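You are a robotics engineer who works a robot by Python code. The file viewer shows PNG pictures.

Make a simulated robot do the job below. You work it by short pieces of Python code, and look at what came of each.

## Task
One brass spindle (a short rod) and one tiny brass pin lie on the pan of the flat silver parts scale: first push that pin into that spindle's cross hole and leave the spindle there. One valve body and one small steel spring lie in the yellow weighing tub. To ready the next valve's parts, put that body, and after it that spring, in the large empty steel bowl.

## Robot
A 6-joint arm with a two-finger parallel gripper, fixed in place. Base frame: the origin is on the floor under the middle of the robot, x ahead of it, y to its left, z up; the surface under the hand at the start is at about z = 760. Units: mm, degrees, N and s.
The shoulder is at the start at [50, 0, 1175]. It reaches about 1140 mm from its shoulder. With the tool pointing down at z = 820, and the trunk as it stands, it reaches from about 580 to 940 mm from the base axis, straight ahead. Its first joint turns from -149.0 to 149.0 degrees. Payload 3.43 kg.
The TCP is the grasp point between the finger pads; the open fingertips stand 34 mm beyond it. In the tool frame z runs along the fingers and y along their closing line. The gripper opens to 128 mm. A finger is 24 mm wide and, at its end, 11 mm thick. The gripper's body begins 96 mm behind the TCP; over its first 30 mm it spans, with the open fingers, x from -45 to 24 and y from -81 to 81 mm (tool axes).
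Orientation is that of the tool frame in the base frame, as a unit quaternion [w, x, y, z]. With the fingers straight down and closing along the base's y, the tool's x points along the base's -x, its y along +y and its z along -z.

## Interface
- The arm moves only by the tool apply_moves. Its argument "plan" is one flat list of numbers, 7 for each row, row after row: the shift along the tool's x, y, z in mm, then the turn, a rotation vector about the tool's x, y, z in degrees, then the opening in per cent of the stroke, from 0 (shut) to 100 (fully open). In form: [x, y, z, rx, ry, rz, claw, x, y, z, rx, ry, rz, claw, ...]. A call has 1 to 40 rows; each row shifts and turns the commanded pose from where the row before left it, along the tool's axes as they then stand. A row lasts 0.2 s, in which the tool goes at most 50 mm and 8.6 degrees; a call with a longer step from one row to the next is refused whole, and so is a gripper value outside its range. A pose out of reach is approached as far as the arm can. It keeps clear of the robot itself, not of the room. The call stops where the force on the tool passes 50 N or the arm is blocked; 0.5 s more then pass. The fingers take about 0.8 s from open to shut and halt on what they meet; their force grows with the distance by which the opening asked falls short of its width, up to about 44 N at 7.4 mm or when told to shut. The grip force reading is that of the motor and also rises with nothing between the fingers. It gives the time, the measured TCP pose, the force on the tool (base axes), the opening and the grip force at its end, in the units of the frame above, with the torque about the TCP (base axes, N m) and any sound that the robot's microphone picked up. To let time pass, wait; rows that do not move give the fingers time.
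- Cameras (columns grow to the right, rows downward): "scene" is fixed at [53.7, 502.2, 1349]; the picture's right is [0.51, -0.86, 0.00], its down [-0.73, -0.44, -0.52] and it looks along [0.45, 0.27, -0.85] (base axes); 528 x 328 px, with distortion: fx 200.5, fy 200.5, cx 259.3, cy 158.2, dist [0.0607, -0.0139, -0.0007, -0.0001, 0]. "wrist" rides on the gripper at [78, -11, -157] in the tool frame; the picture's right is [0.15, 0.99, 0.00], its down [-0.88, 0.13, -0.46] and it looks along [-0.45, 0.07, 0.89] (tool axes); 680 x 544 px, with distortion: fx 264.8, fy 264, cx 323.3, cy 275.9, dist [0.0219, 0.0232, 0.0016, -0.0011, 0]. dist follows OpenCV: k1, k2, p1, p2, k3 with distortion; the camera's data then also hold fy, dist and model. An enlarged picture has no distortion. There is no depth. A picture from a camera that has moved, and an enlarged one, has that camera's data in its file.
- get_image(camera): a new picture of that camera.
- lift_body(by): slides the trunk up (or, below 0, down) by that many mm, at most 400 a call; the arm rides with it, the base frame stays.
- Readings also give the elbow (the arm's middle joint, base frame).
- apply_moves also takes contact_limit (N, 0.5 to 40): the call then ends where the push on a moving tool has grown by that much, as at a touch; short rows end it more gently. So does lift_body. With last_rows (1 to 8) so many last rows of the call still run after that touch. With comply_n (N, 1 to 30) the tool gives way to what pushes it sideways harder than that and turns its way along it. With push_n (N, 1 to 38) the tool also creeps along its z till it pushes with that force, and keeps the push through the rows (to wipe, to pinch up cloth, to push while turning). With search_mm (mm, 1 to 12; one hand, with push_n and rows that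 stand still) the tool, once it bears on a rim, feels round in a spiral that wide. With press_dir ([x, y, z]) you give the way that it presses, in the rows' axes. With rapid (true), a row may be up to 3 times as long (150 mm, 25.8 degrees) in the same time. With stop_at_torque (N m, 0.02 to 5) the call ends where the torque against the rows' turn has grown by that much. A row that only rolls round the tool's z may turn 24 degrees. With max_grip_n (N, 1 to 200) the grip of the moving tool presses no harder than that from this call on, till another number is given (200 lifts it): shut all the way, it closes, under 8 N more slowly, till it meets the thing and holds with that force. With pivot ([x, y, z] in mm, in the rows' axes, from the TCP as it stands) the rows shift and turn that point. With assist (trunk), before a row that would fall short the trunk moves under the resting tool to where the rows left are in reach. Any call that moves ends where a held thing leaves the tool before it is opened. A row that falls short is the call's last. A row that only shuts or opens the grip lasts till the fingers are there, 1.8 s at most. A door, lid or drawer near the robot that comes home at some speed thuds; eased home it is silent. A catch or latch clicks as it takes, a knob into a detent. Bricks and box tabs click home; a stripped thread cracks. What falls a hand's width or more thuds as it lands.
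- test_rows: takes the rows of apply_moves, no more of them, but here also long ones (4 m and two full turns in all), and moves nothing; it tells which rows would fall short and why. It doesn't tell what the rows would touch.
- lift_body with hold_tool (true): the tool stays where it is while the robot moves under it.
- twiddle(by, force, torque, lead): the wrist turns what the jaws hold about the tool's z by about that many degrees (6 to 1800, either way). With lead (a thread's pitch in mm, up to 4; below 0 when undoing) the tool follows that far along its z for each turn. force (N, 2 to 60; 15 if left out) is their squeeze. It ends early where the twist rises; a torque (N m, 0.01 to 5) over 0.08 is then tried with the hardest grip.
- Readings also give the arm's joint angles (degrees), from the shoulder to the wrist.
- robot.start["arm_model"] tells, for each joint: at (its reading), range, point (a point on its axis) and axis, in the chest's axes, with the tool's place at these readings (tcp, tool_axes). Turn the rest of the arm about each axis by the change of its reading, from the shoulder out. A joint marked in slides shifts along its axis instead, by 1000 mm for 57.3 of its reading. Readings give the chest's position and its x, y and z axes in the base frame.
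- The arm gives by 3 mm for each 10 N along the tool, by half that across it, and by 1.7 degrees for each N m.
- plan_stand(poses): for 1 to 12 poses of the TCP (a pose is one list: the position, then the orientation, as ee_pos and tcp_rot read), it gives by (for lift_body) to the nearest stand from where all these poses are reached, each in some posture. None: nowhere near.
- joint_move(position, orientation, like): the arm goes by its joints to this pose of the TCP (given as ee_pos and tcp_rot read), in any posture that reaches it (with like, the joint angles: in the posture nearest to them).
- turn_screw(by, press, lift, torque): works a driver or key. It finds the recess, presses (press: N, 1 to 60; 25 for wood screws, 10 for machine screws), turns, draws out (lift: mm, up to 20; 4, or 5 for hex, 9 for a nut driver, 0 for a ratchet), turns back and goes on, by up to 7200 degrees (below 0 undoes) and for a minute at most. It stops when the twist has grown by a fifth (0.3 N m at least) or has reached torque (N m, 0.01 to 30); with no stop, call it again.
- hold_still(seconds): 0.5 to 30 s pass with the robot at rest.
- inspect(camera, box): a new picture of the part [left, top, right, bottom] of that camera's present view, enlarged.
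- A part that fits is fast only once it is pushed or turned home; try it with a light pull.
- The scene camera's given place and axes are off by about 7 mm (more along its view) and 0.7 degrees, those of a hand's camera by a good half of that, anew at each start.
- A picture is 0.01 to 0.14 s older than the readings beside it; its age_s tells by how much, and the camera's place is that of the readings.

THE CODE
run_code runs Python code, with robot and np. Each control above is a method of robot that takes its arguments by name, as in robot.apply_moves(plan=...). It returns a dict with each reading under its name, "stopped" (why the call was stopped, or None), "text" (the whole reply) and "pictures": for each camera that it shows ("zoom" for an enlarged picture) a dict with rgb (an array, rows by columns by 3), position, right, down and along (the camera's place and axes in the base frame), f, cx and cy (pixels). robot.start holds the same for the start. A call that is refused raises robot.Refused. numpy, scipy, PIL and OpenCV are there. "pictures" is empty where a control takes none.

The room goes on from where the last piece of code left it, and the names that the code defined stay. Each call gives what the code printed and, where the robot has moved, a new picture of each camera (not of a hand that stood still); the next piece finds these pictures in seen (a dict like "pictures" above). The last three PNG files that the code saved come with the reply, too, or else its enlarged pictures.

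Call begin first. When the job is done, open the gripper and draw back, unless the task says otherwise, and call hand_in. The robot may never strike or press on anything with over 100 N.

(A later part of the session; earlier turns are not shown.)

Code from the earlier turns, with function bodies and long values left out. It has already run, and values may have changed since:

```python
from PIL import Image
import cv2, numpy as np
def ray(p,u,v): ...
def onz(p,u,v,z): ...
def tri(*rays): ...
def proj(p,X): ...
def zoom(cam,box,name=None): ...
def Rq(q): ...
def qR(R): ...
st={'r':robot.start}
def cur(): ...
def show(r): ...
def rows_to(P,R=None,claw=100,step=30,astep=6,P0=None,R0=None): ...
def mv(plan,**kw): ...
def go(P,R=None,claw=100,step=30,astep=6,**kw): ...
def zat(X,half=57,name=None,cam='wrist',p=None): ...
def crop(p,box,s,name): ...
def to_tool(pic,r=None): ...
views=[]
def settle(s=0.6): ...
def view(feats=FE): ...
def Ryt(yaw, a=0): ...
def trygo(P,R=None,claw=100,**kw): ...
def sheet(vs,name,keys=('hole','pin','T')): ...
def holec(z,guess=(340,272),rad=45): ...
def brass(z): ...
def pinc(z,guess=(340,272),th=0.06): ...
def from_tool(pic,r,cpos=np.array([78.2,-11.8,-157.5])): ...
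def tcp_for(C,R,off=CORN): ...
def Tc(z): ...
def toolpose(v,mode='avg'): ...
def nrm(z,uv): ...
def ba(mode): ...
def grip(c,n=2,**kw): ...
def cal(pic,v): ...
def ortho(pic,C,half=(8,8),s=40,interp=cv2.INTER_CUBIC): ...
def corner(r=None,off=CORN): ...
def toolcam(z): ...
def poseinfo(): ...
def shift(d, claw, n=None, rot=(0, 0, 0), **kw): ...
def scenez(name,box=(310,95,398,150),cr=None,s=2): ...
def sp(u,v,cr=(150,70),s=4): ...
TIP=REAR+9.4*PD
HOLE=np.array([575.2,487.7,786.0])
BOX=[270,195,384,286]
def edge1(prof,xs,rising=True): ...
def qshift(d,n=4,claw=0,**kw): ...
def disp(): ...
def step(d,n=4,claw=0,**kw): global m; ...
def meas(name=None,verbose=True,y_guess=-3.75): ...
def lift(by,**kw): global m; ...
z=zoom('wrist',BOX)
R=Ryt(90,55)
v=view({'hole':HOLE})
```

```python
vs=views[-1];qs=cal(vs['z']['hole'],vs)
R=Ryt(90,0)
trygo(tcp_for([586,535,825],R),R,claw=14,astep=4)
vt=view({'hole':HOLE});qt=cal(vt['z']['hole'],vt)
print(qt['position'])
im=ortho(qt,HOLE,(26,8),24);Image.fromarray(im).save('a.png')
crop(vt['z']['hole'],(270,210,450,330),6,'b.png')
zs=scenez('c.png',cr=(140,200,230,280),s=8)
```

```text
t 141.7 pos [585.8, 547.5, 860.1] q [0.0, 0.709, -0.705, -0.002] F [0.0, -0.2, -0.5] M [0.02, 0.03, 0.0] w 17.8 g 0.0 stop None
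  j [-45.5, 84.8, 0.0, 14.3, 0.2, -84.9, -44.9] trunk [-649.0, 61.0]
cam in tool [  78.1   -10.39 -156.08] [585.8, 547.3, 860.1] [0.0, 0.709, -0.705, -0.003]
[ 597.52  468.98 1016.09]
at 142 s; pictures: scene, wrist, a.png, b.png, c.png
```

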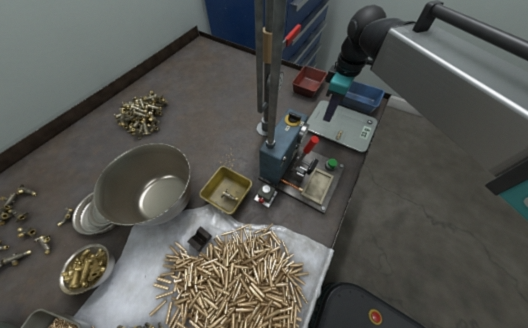

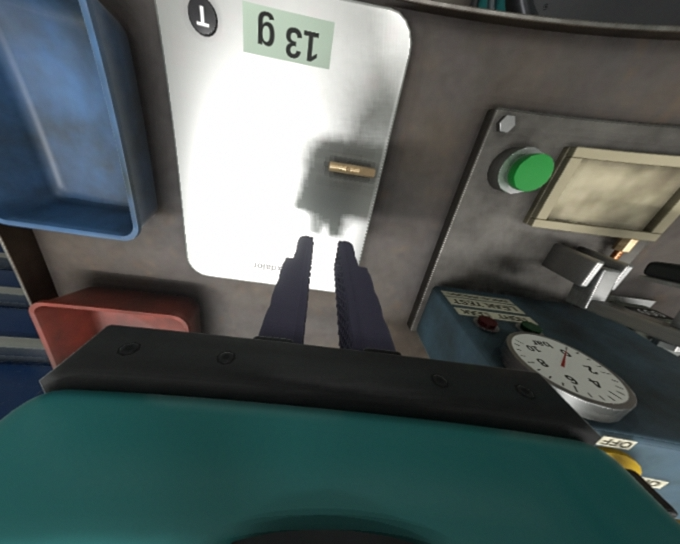

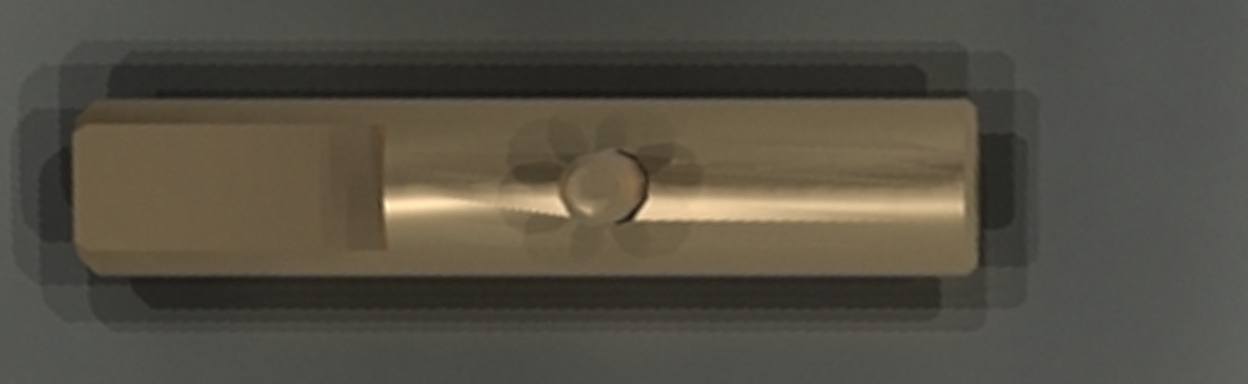

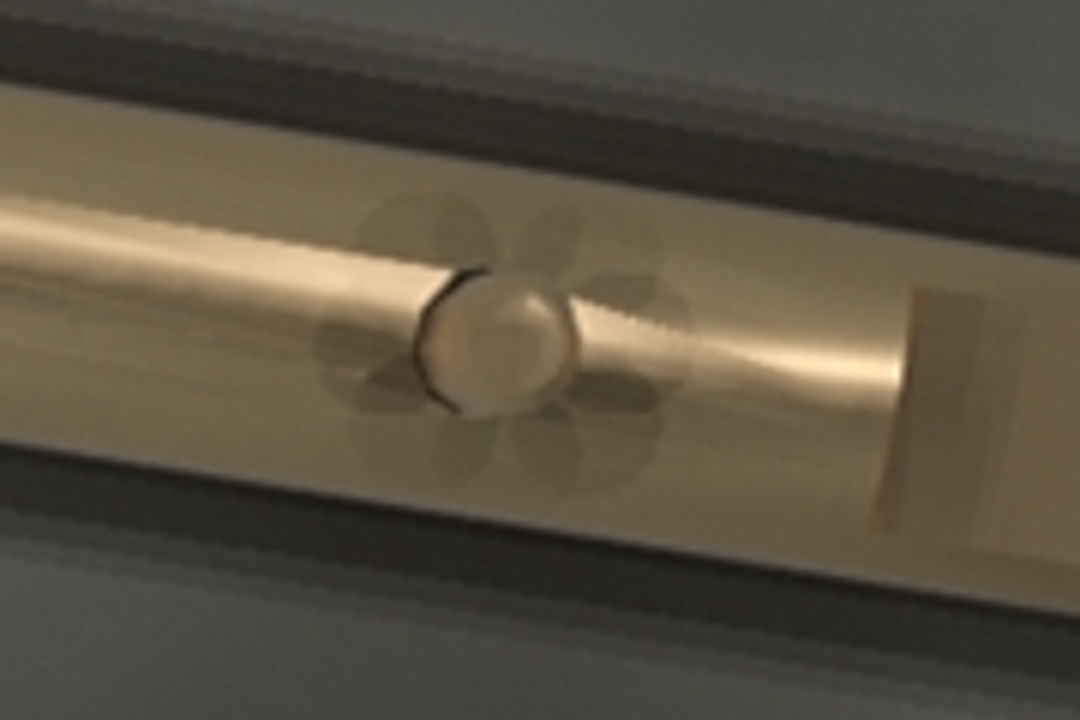

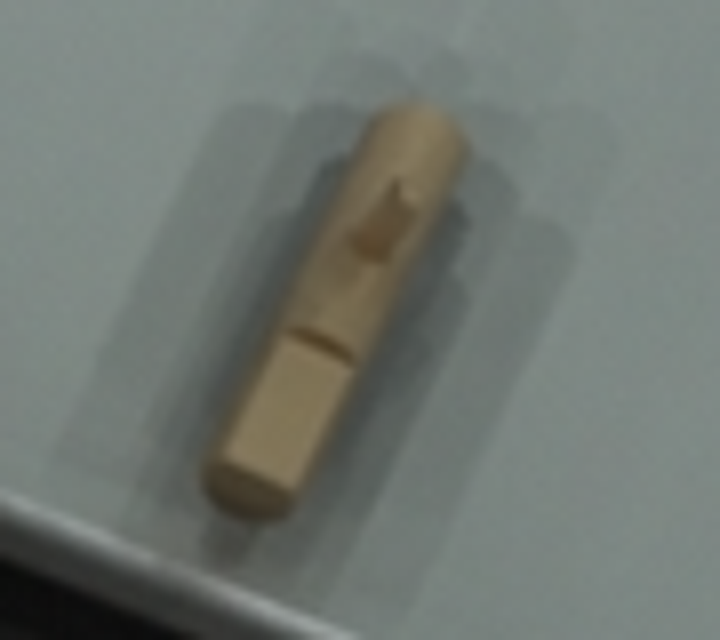

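```python
TIP_PIN=TIP.copy();TIP=np.array([6.5,2.6,34.0])
grip(0,4,max_grip_n=30)
R=Ryt(90,0)
TOP=np.array([574.5,487.2,792.8])
trygo(tcp_for(TOP+[0,0,18],R,TIP),R,claw=0,step=10)
settle();m=meas('a.png',y_guess=-3.0)
shift([m['d'][0],m['d'][1]-0.85,-14],0,n=10);settle();m=meas('b.png',y_guess=-2.9)
```

```text
claw 0 w 0.0 g 13.7 t 144.1 None
t 145.8 pos [578.8, 492.7, 843.5] q [0.0, -0.706, 0.708, -0.001] F [-0.3, 0.2, 0.0] M [-0.01, 0.01, 0.0] w 0.0 g 13.3 stop None
  j [-43.1, 83.2, 0.0, 11.9, -0.2, -83.3, -46.7] trunk [-649.0, 61.0]
tip [575.33 487.32 809.31] h 23.31 k -0.061 e 0.77 len 37.89 d [-0.62  0.18] meanF [-0.09, 0.2, 0.03] w 0.0
t 148.6 pos [576.2, 493.1, 830.2] q [0.0, -0.706, 0.708, -0.001] F [-0.3, 0.6, -0.6] M [-0.04, -0.01, -0.06] w 0.0 g 12.9 stop None
  j [-43.2, 82.2, 0.0, 11.9, -0.2, -82.3, -46.7] trunk [-649.0, 61.0]
tip [573.36 487.26 795.9 ] h 9.90 k -0.001 e 0.03 len 37.84 d [0.76 1.13] meanF [0.1, 0.12, -0.04] w 0.0
at 149 s; pictures: scene, wrist, a.png, b.png
```

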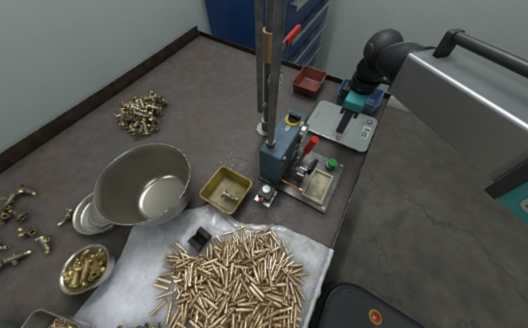

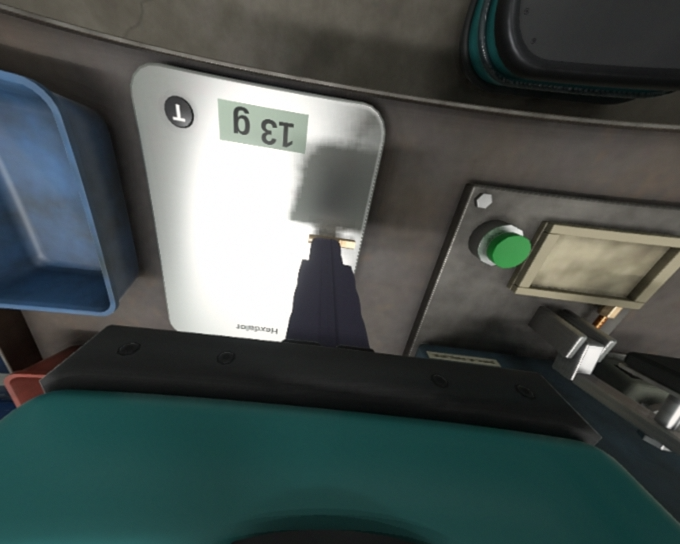

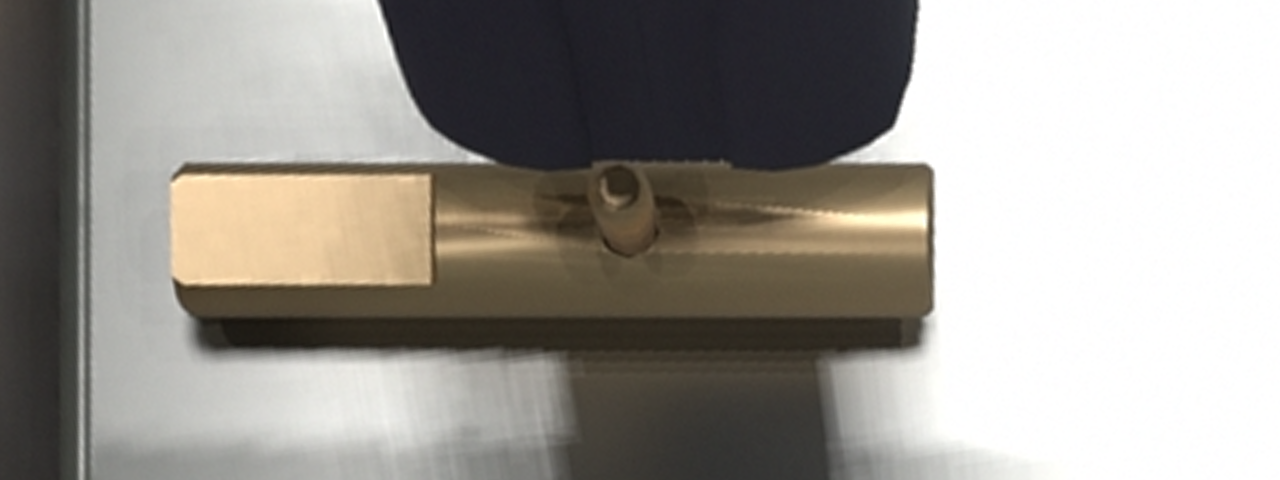

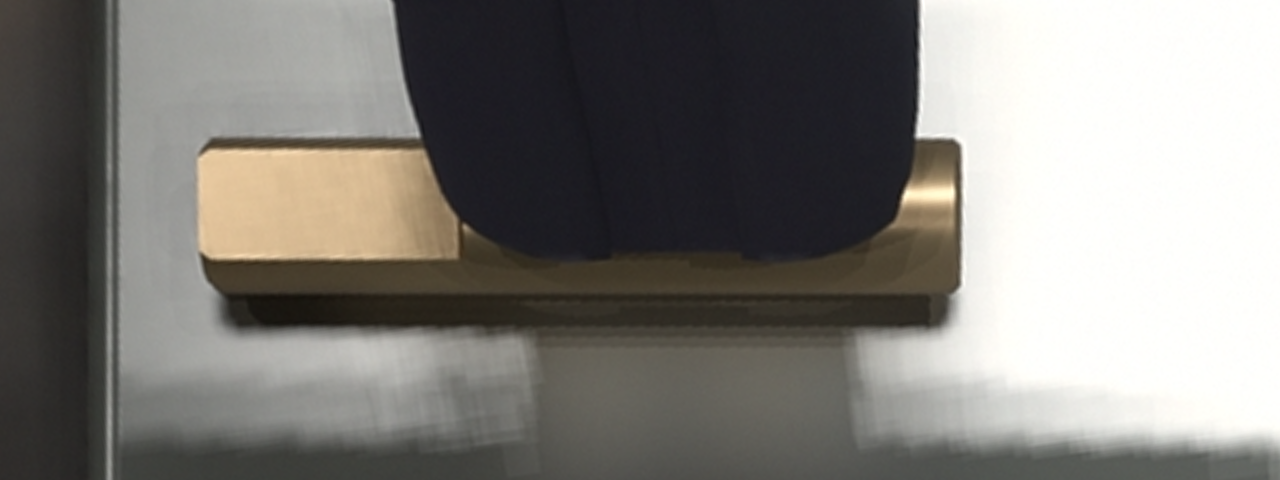

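```python
log=[]
def step(d,n=4,claw=0,yg=-3.3,**kw):
    global m
    qshift(d,n,claw,**kw);settle();m=meas('a.png',y_guess=yg);log.append(np.hstack([cv2.resize(m['im'][100:380,120:1020],(562,175)),disp()]))
    Image.fromarray(np.vstack(log[-5:])).save('b.png')
step([0.7,0.2,-1.0],n=4,contact_limit=2)
step([0,0,-3.0],n=12,contact_limit=2)
```

```text
tip [575.   486.42 794.2 ] h 8.20 k -0.059 e 0.72 len 37.90 d [0.05 0.64] meanF [0.0, 0.24, 0.05] w 0.0
tip [574.08 487.42 792.92] h 6.92 k -0.001 e 0.02 len 37.91 d [0.25 0.55] meanF [0.06, 0.07, 0.07] w 0.0
at 154 s; pictures: scene, wrist, a.png, b.png
```

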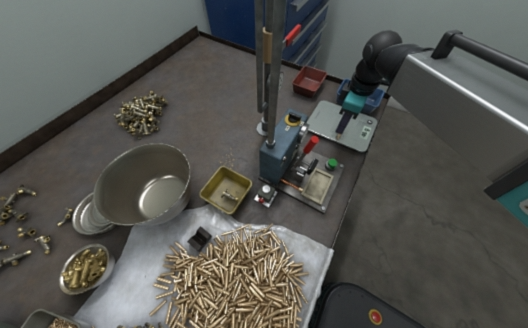

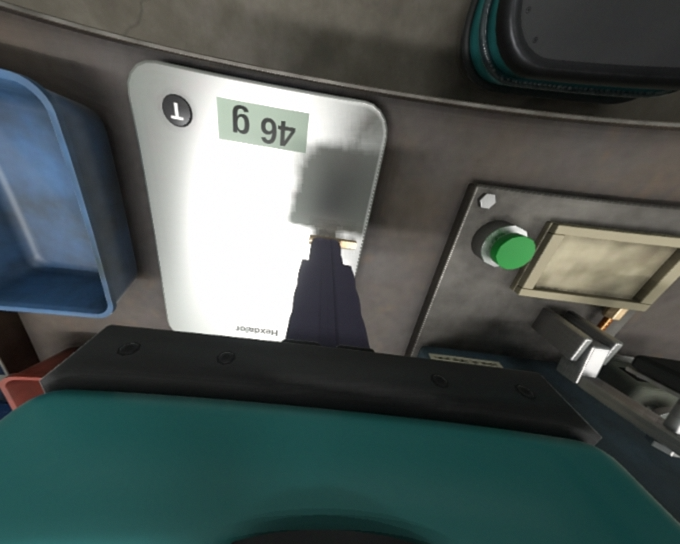

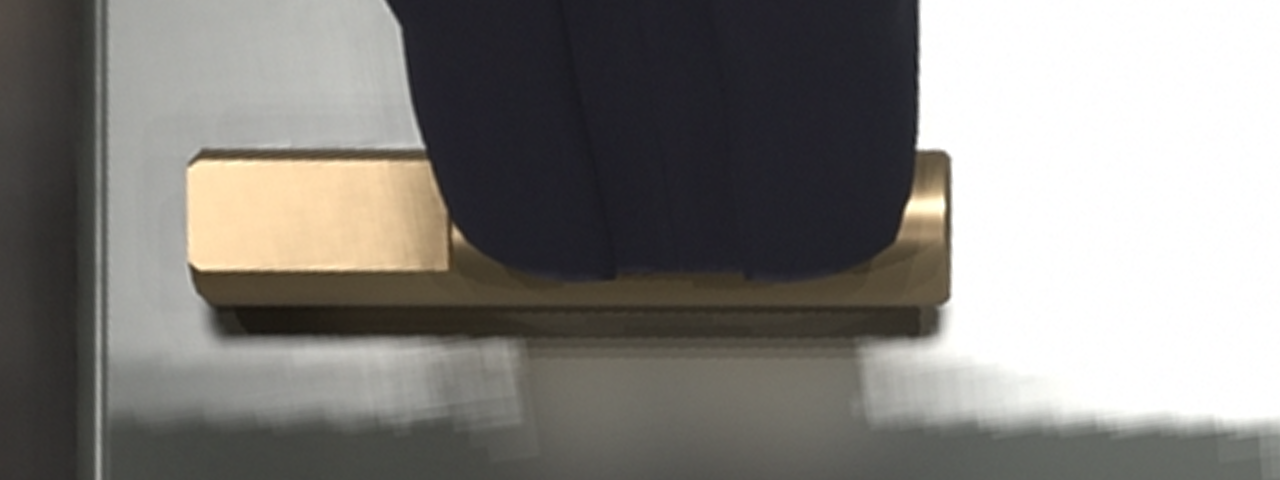

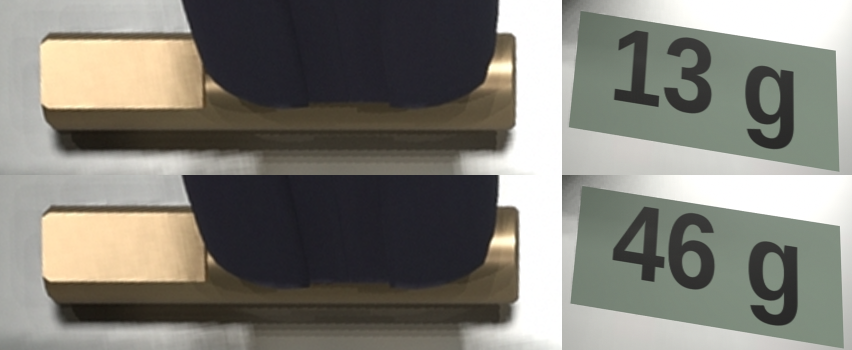

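```python
for dy in (0.35,0.35,0):
    step([0,dy,-1.5],n=5,contact_limit=12)
    if abs(m['d'][1]-0.4)>1.2 or st['r']['mean force'][2]>18: break
```

```text
tip [574.59 487.35 791.83] h 5.83 k -0.067 e 0.83 len 37.81 d [-0.2   0.23] meanF [-0.34, 0.24, 5.02] w 0.0
tip [575.32 487.51 791.69] h 5.69 k -0.074 e 0.90 len 37.84 d [-0.38  0.09] meanF [-0.36, 0.05, 6.97] w 0.0
tip [574.83 487.42 791.58] h 5.58 k -0.073 e 0.89 len 37.85 d [0.08 0.17] meanF [0.31, 0.47, 9.16] w 0.0
at 160 s; pictures: scene, wrist, a.png, b.png
```

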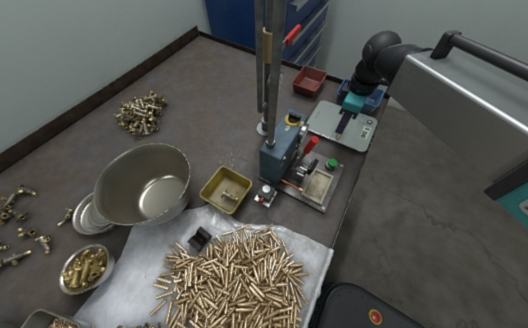

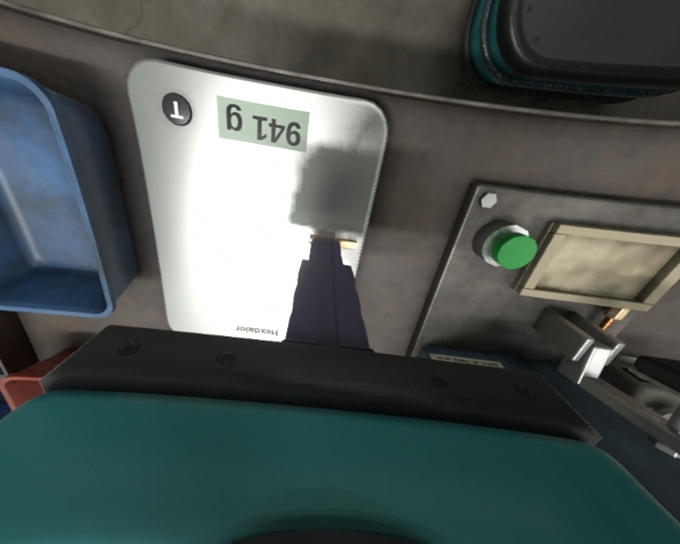

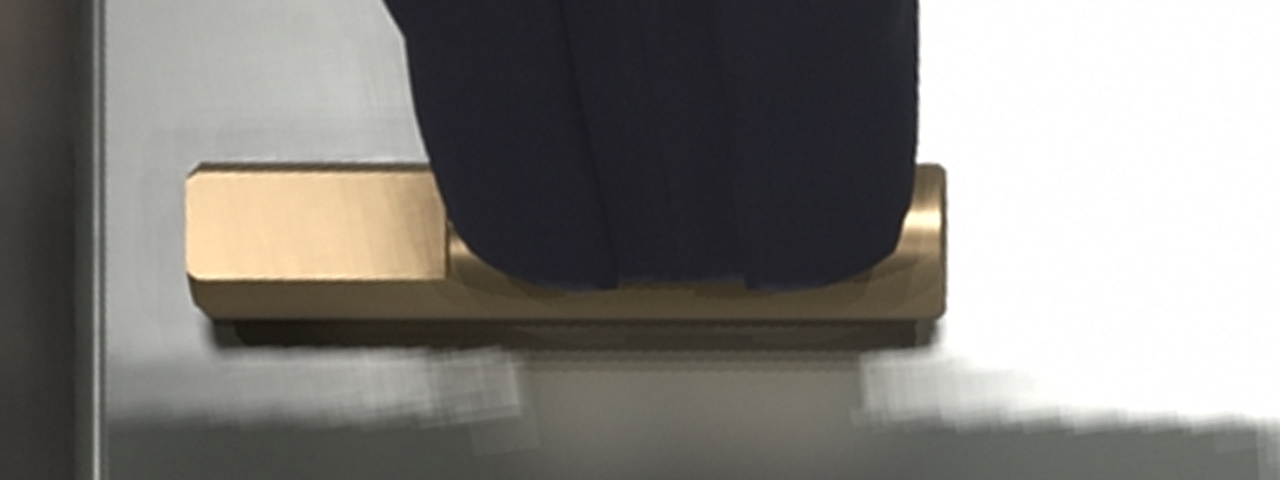

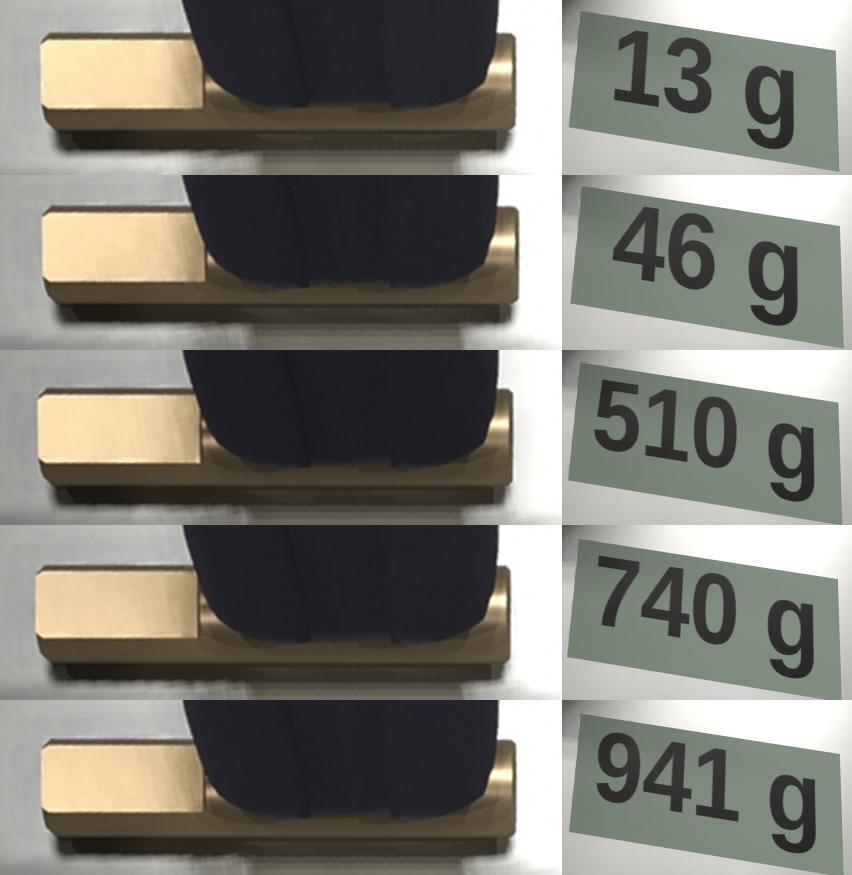

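```python
for i in range(4):
    step([0,0,-1.5],n=5,yg=-4.0,contact_limit=12)
    if abs(m['d'][1])>1.2 or st['r']['mean force'][2]>19: break
print(st['r']['text'])
```

```text
tip [574.86 487.5  791.42] h 5.42 k -0.002 e 0.02 len 37.74 d [ 0.07 -0.16] meanF [0.33, 0.41, 11.3] w 0.0
tip [574.55 487.2  791.12] h 5.12 k -0.002 e 0.01 len 37.72 d [-0.29 -0.23] meanF [0.71, -0.24, 15.38] w 0.0
tip [574.34 487.03 791.03] h 5.03 k -0.002 e 0.02 len 37.72 d [-0.15 -0.08] meanF [0.35, -0.12, 17.62] w 0.0
tip [574.06 487.86 791.1 ] h 5.10 k -0.001 e 0.03 len 38.03 d [0.07 0.15] meanF [0.26, 0.26, 19.41] w 0.0
time: 168.0
ee_pos: [577.0, 495.1, 825.7]
tcp_rot: [0.0, -0.706, 0.708, -0.002]
wrist_force: [0.2, 0.1, 19.7]
mean force: [0.26, 0.26, 19.41]
moment: [-0.12, 0.07, 0.0]
width: 0.0
grasp_force: 13.6
joint angles: [-43.2, 81.7, 0.0, 12.1, -0.3, -81.8, -46.6]
elbow: [505.2, 428.7, 1083.3]
trunk travel left (down, up): [-649.0, 61.0]
chest position: [-1.3, -1.1, 1175.3]
chest axes: [[1.0, 0.0, 0.0012], [0.0, 1.0, 0.0008], [-0.0012, -0.0008, 1.0]]
at 169 s; pictures: scene, wrist, a.png, b.png
```

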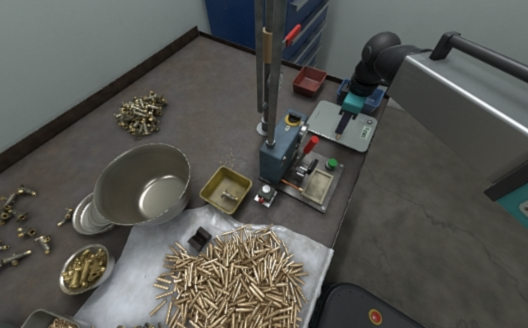

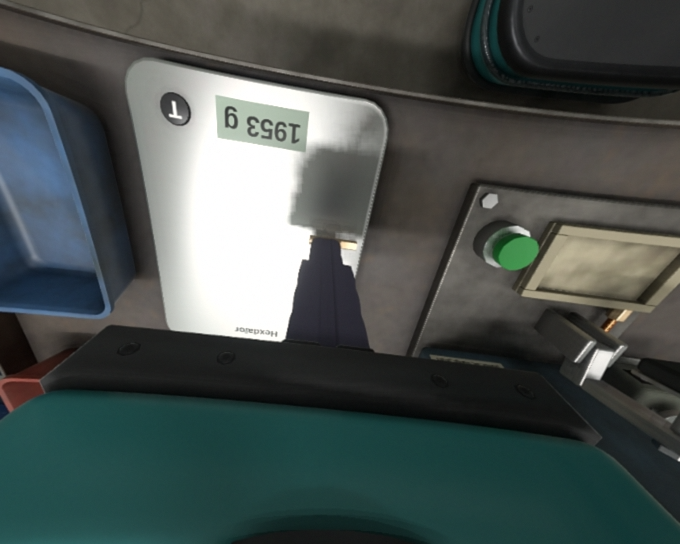

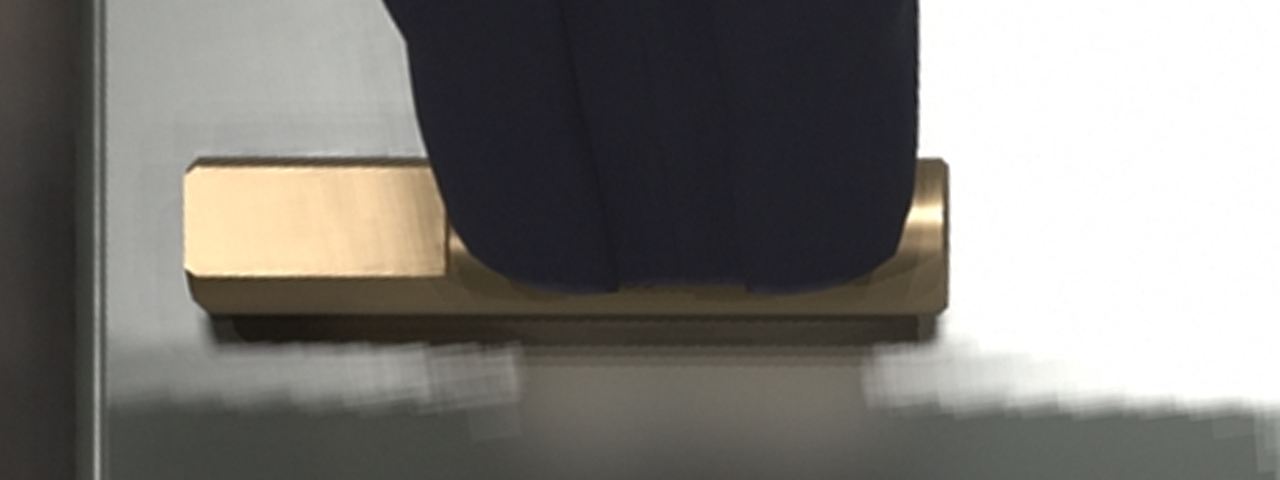

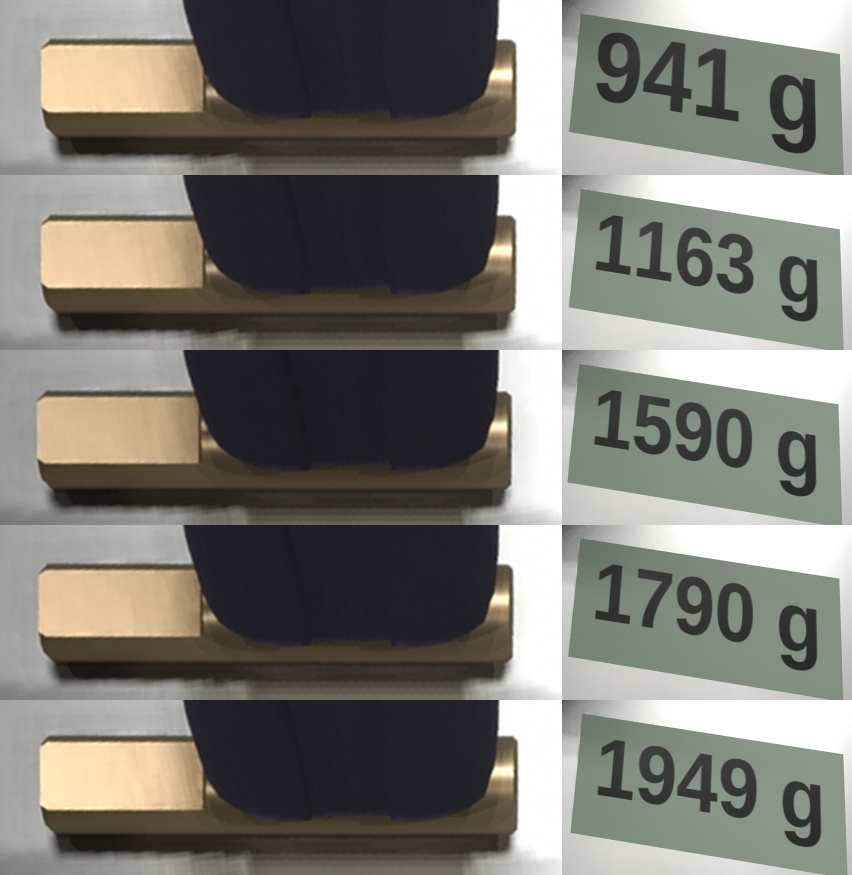

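```python
qshift([0,0,11],n=14);settle();m=meas(y_guess=-4)
qshift([0,0,5],n=5);qshift([0,0,28],n=4)
def slant(name,claw=0):
    R=Ryt(90,60)
    trygo(tcp_for([600,500,822],R),R,claw=claw,astep=4)
    v=view({'hole':HOLE});q=cal(v['z']['hole'],v)
    # ortho picture in the vertical plane through the spindle axis
    s=30;xs=np.arange(-26,19,1/s);zs_=np.arange(10,-10,-1/s);X,Z=np.meshgrid(xs,zs_)
    P=np.stack([HOLE[0]+X,np.full_like(X,HOLE[1]),HOLE[2]+Z],-1)-q['position']
    u=q['cx']+q['f']*(P@q['right'])/(P@q['along']);w=q['cy']+q['f']*(P@q['down'])/(P@q['along'])
    im=cv2.remap(q['rgb'],u.astype(np.float32),w.astype(np.float32),cv2.INTER_CUBIC)
    for k in range(20):cv2.line(im,(0,k*s),(20 if k%5 else 45,k*s),(255,0,0),1)
    Image.fromarray(im).save(name);print('cam',q['position']);return v
v1=slant('a.png')
```

```text
tip [574.15 487.47 792.47] h 6.47 k -0.071 e 0.87 len 37.86 d [-0.69 -0.36] meanF [0.15, -0.06, -0.17] w 0.0
t 182.7 pos [599.6, 475.3, 851.0] q [-0.356, 0.613, -0.611, -0.352] F [-0.3, 0.1, -0.5] M [0.01, 0.01, 0.02] w 0.0 g 13.9 stop None
  j [-25.5, 71.7, 0.0, 7.0, 65.5, -59.3, -94.8] trunk [-649.0, 61.0]
cam in tool [  76.2   -11.71 -158.16] [599.4, 475.3, 850.8] [-0.354, 0.615, -0.61, -0.353]
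cam [611.57 300.66 863.13]
at 183 s; pictures: scene, wrist, a.png
```

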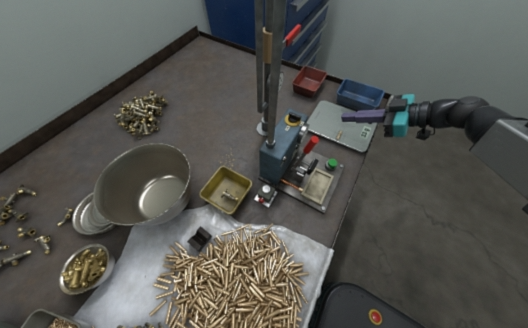

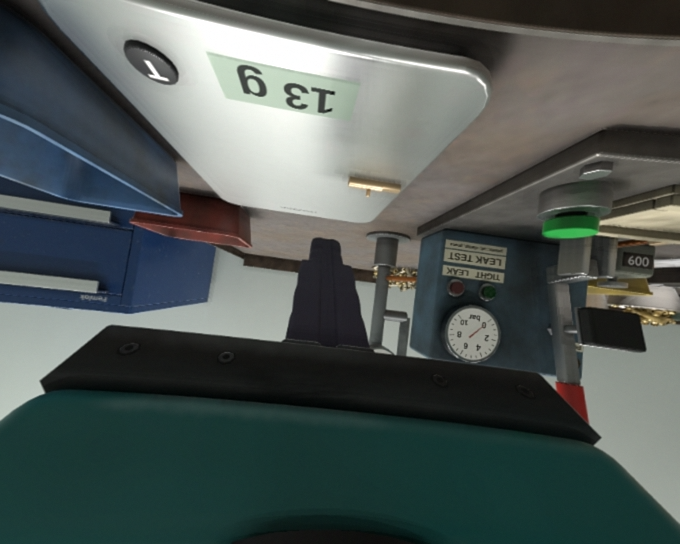

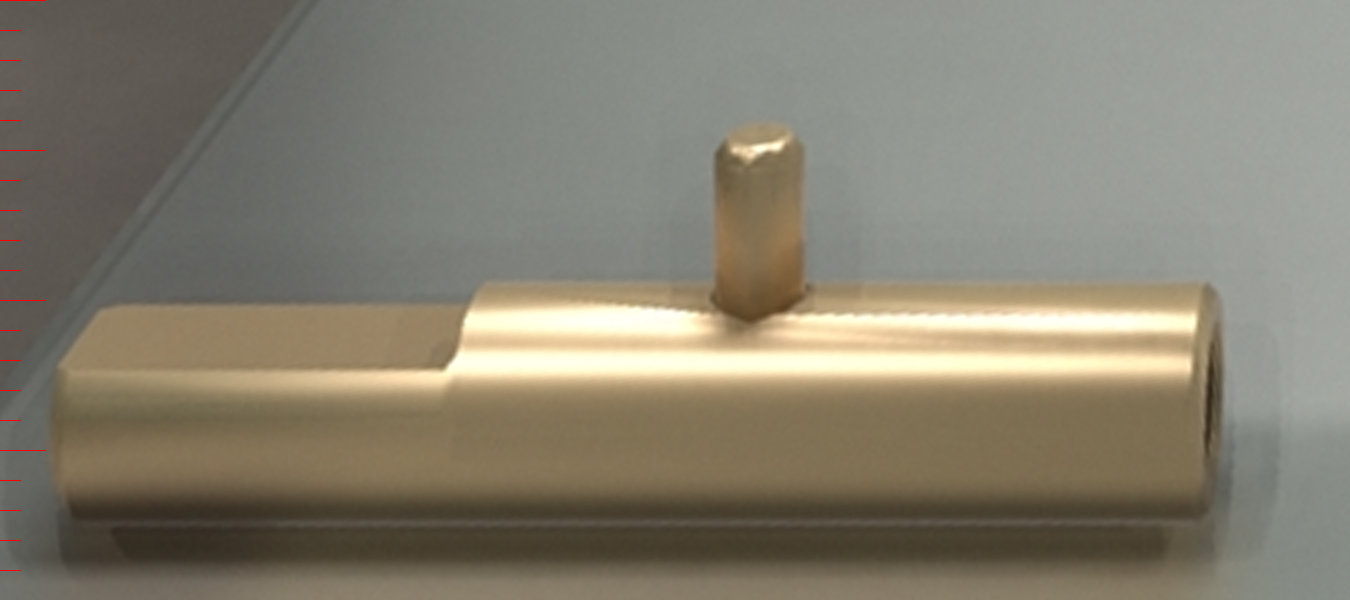

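```python
ims=[]
for i in (0,1,2,3):
    v=views[i];q=cal(v['z']['hole'],v);C=onz(q,*v['h'],785.9);im=ortho(q,C,(2.5,2.5),60).astype(float)
    dv=(C-q['position']);dv=dv[:2]/-dv[2];print(i,'shift per mm depth',-dv)
    im=np.clip((im/110)**0.6*255,0,255).astype(np.uint8).copy();im2=im.copy()
    for dep,col in((4.0,(0,255,0)),(7.1,(255,0,0))):
        cv2.circle(im2,(int(150-dv[0]*dep*60),int(150+dv[1]*dep*60)),int(1.52*60),col,1)
    ims.append(np.vstack([im,im2]))
Image.fromarray(np.hstack(ims)).save('a.png')
```

```text
0 shift per mm depth [-0.06 -0.04]
1 shift per mm depth [-0.19 -0.04]
2 shift per mm depth [ 0.04 -0.37]
3 shift per mm depth [ 0.25 -0.34]
at 183 s; pictures: a.png
```

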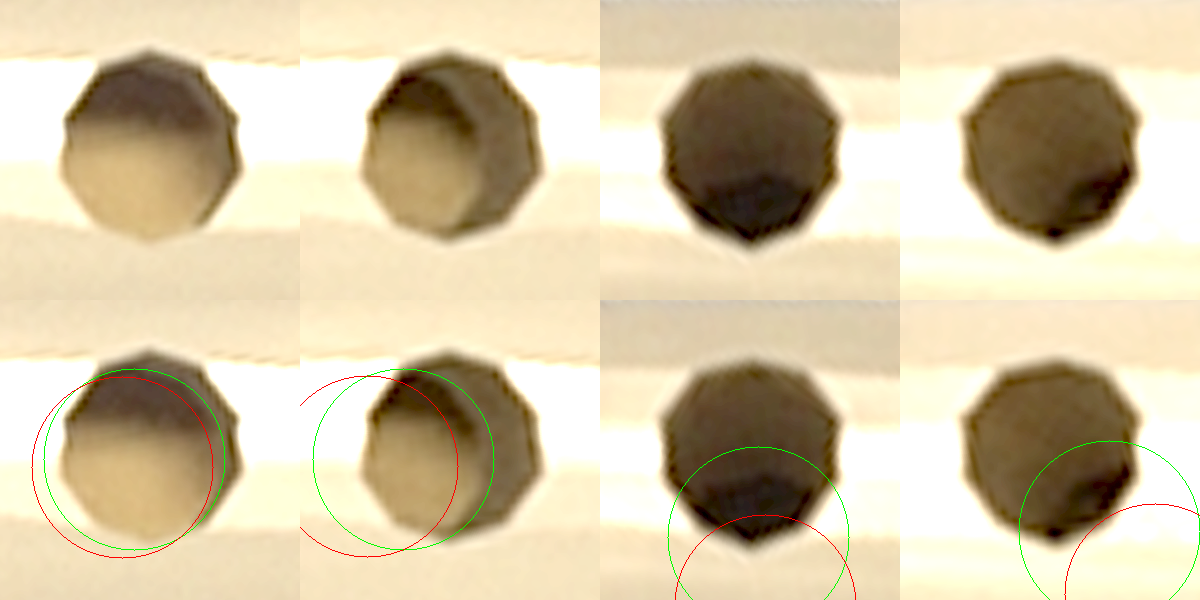

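```python
def odd(r):
    known=('time','ee_pos','tcp_rot','wrist_force','mean force','moment','width','grasp_force','joint','elbow','trunk','chest')
    for l in r['text'].split('\n'):
        if not l.startswith(known): print('   >>',l)
def qshift(d,n=4,claw=0,**kw):
    p,R=cur();d=np.array(d,float)
    row=list(R.inv().apply(d/n))+[0,0,0,claw]
    r=robot.apply_moves(plan=[float(x) for x in row]*n,**kw);st['r']=r;odd(r);return r
def settle(s=0.6):
    r=robot.hold_still(seconds=s);st['r']=r;odd(r);return r
R=Ryt(90,0);TOP=np.array([574.5,487.7,791.4])
trygo(tcp_for(TOP+[0,0,30],R,TIP),R,claw=0,astep=4)
trygo(tcp_for(TOP+[0,0,8],R,TIP),R,claw=0,step=5)
settle();m=meas(y_guess=-4)
log=[]
step([m['d'][0],m['d'][1],-5],n=8,yg=-4,contact_limit=2)
step([m['d'][0]*.7,m['d'][1]*.7,-1],n=4,yg=-4,contact_limit=2)
```

```text
t 186.8 pos [577.0, 493.8, 854.7] q [0.0, -0.706, 0.708, 0.002] F [-0.1, -0.6, -0.1] M [0.01, 0.03, 0.01] w 0.0 g 13.4 stop None
  j [-43.0, 84.2, 0.0, 11.8, 0.3, -84.1, -46.9] trunk [-649.0, 61.0]
t 188.1 pos [576.8, 495.3, 834.6] q [0.001, -0.706, 0.708, 0.003] F [-0.2, 0.2, 0.3] M [0.0, -0.02, 0.0] w 0.0 g 13.4 stop None
  j [-43.1, 82.5, 0.0, 12.0, 0.3, -82.4, -46.9] trunk [-649.0, 61.0]
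tip [573.83 489.32 800.6 ] h 14.60 k -0.071 e 0.90 len 38.03 d [-0.1  -0.58] meanF [0.16, -0.38, -0.06] w 0.0
tip [574.43 487.85 794.82] h 8.82 k -0.001 e 0.03 len 37.88 d [-0.21 -0.33] meanF [-0.16, 0.11, 0.04] w 0.0
tip [573.77 486.54 794.22] h 8.22 k -0.000 e 0.02 len 37.99 d [0.15 1.15] meanF [-0.23, -0.01, 0.06] w 0.0
at 193 s; pictures: scene, wrist, a.png, b.png
```

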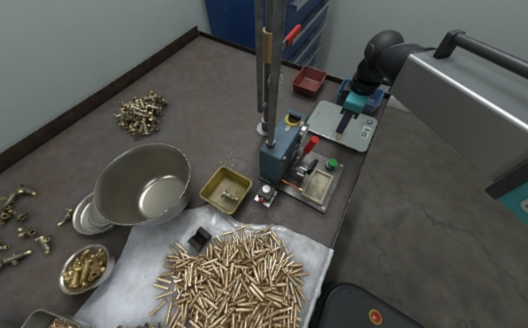

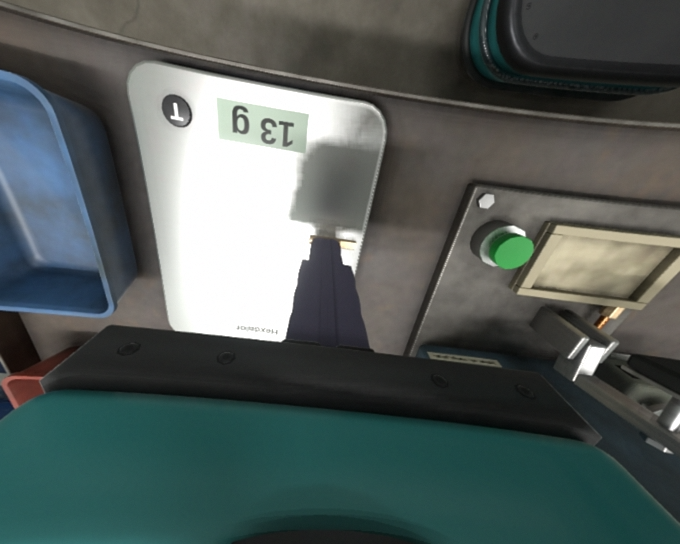

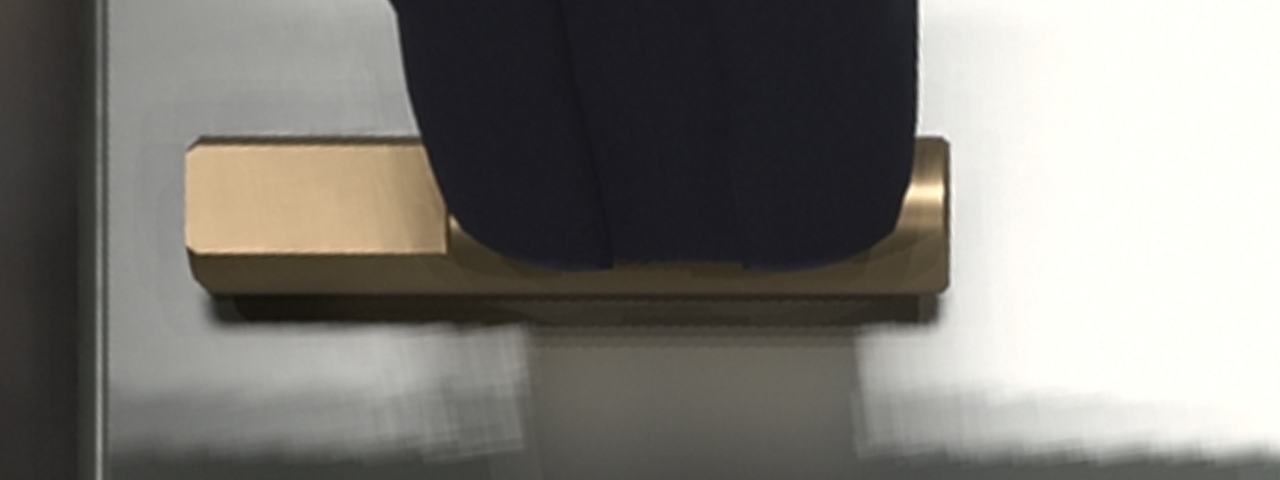

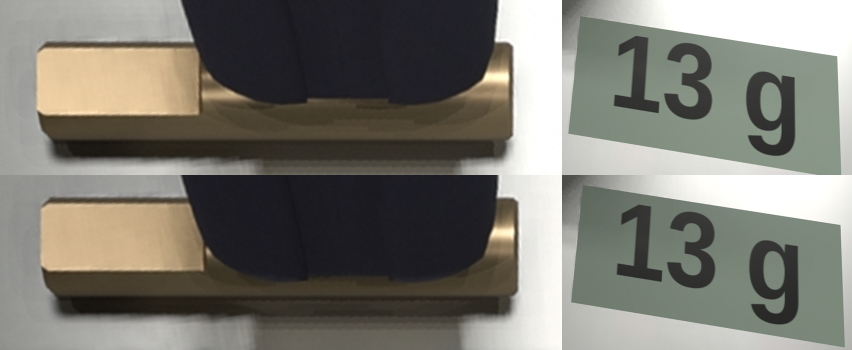

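```python
step([0,0.5,-1.2],n=4,yg=-3.4,contact_limit=2)
step([0,0,-2.5],n=10,yg=-3.6,contact_limit=2)
d0=m['d'].copy()
for i in range(8):
    step([0,0,-2.5],n=5,yg=-3.8,contact_limit=12)
    if abs(m['d'][1]-d0[1])>1.3 or st['r']['mean force'][2]>27: break
```

```text
tip [573.87 487.82 792.76] h 6.76 k -0.074 e 0.90 len 37.79 d [ 0.03 -0.36] meanF [0.01, 0.08, 0.25] w 0.0
   >> stopped in row 10: the force on the tool changed by as much as was asked; the commanded pose now lies on the row's line, as far along as the tool got
tip [574.29 487.56 790.71] h 4.71 k -0.069 e 0.84 len 37.96 d [0.08 0.13] meanF [0.45, -0.48, 1.5] w 0.0
tip [573.6  487.13 789.94] h 3.94 k -0.002 e 0.02 len 37.80 d [ 0.04 -0.07] meanF [0.78, -0.19, 6.94] w 0.0
tip [573.94 487.06 789.7 ] h 3.70 k -0.001 e 0.03 len 37.79 d [-0.05 -0.03] meanF [0.38, 0.23, 8.58] w 0.0
tip [574.16 487.22 789.38] h 3.38 k -0.001 e 0.03 len 37.75 d [-0.23 -0.24] meanF [-0.34, -0.3, 15.83] w 0.0
tip [574.8  487.22 789.65] h 3.65 k -0.003 e 0.03 len 37.89 d [0.04 0.18] meanF [0.51, 0.44, 19.46] w 0.0
tip [574.29 487.58 788.09] h 2.09 k -0.003 e 0.02 len 37.78 d [ 0.04 -0.19] meanF [0.05, 0.4, 21.74] w 0.0
tip [574.34 487.66 788.02] h 2.02 k -0.001 e 0.01 len 37.74 d [ 0.06 -0.26] meanF [0.38, 0.48, 28.18] w 0.0
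at 211 s; pictures: scene, wrist, a.png, b.png
```

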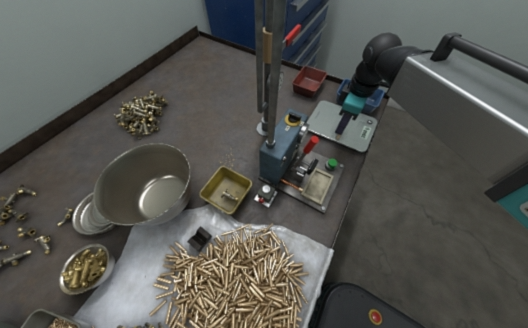

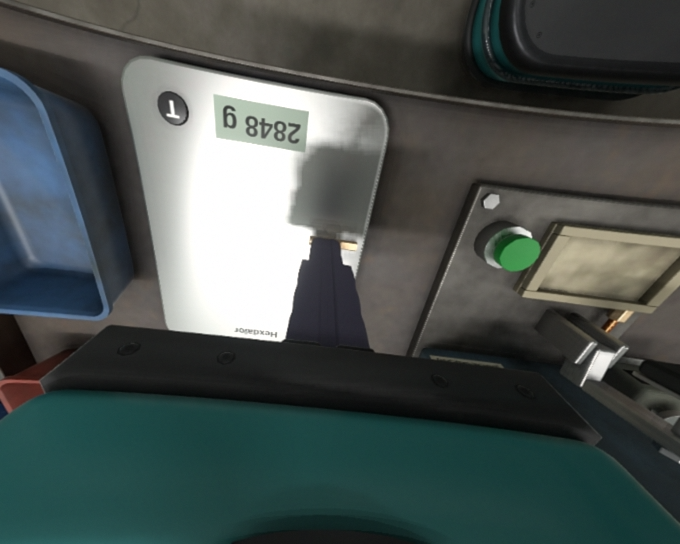

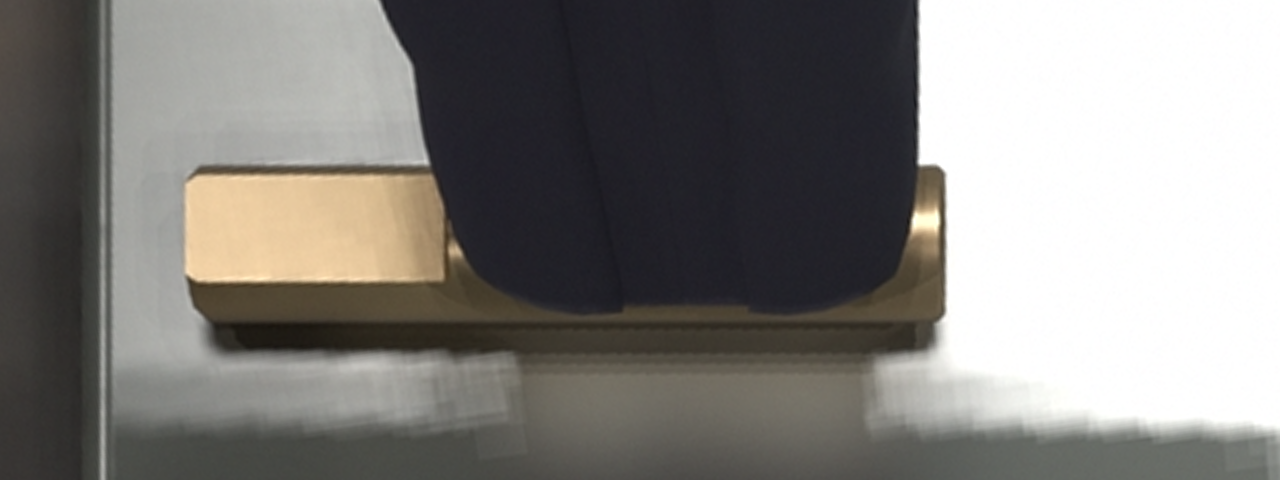

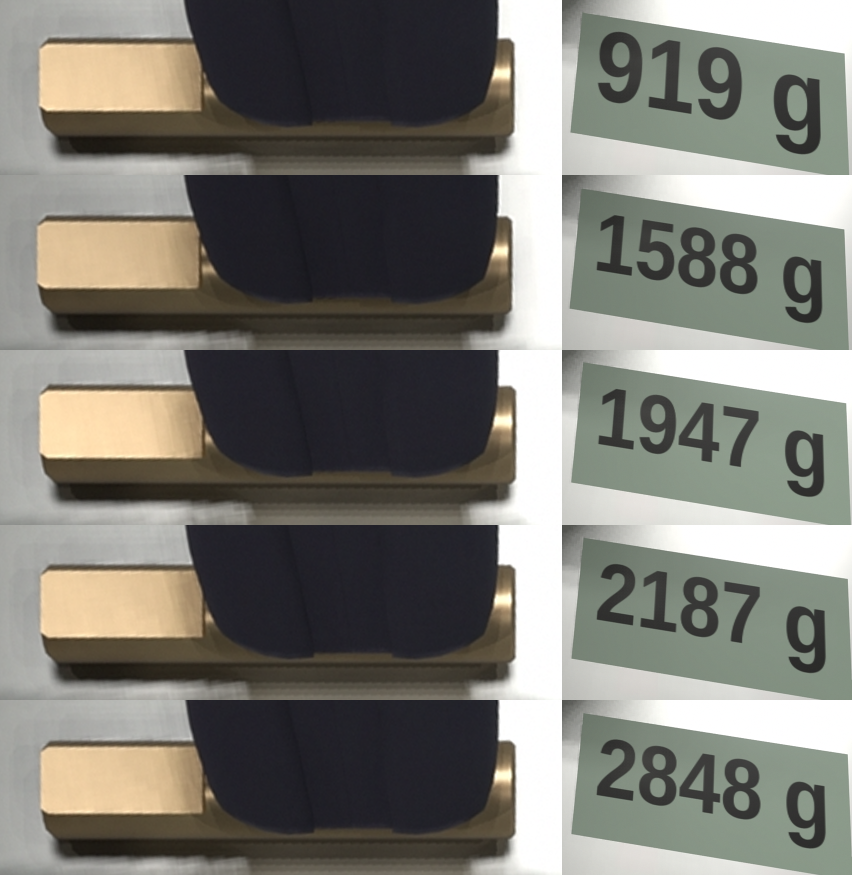

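```python
qshift([0,0,16],n=16);settle();m=meas(y_guess=-4)
qshift([0,0,5],n=5);qshift([0,0,28],n=4)
v2=slant('a.png')
```

```text
tip [574.12 487.69 791.3 ] h 5.30 k -0.062 e 0.80 len 37.93 d [ 0.27 -0.15] meanF [0.21, 0.04, 0.29] w 0.0
t 221.3 pos [598.8, 477.0, 848.5] q [-0.352, 0.615, -0.612, -0.351] F [0.5, 0.0, -0.3] M [-0.03, -0.01, -0.01] w 0.0 g 13.7 stop None
  j [-25.7, 71.7, 0.0, 7.0, 65.0, -59.2, -94.5] trunk [-650.0, 60.0]
cam in tool [  75.35  -12.09 -156.98] [599.1, 477.0, 848.2] [-0.352, 0.615, -0.612, -0.352]
cam [611.18 303.13 861.46]
at 222 s; pictures: scene, wrist, a.png
```

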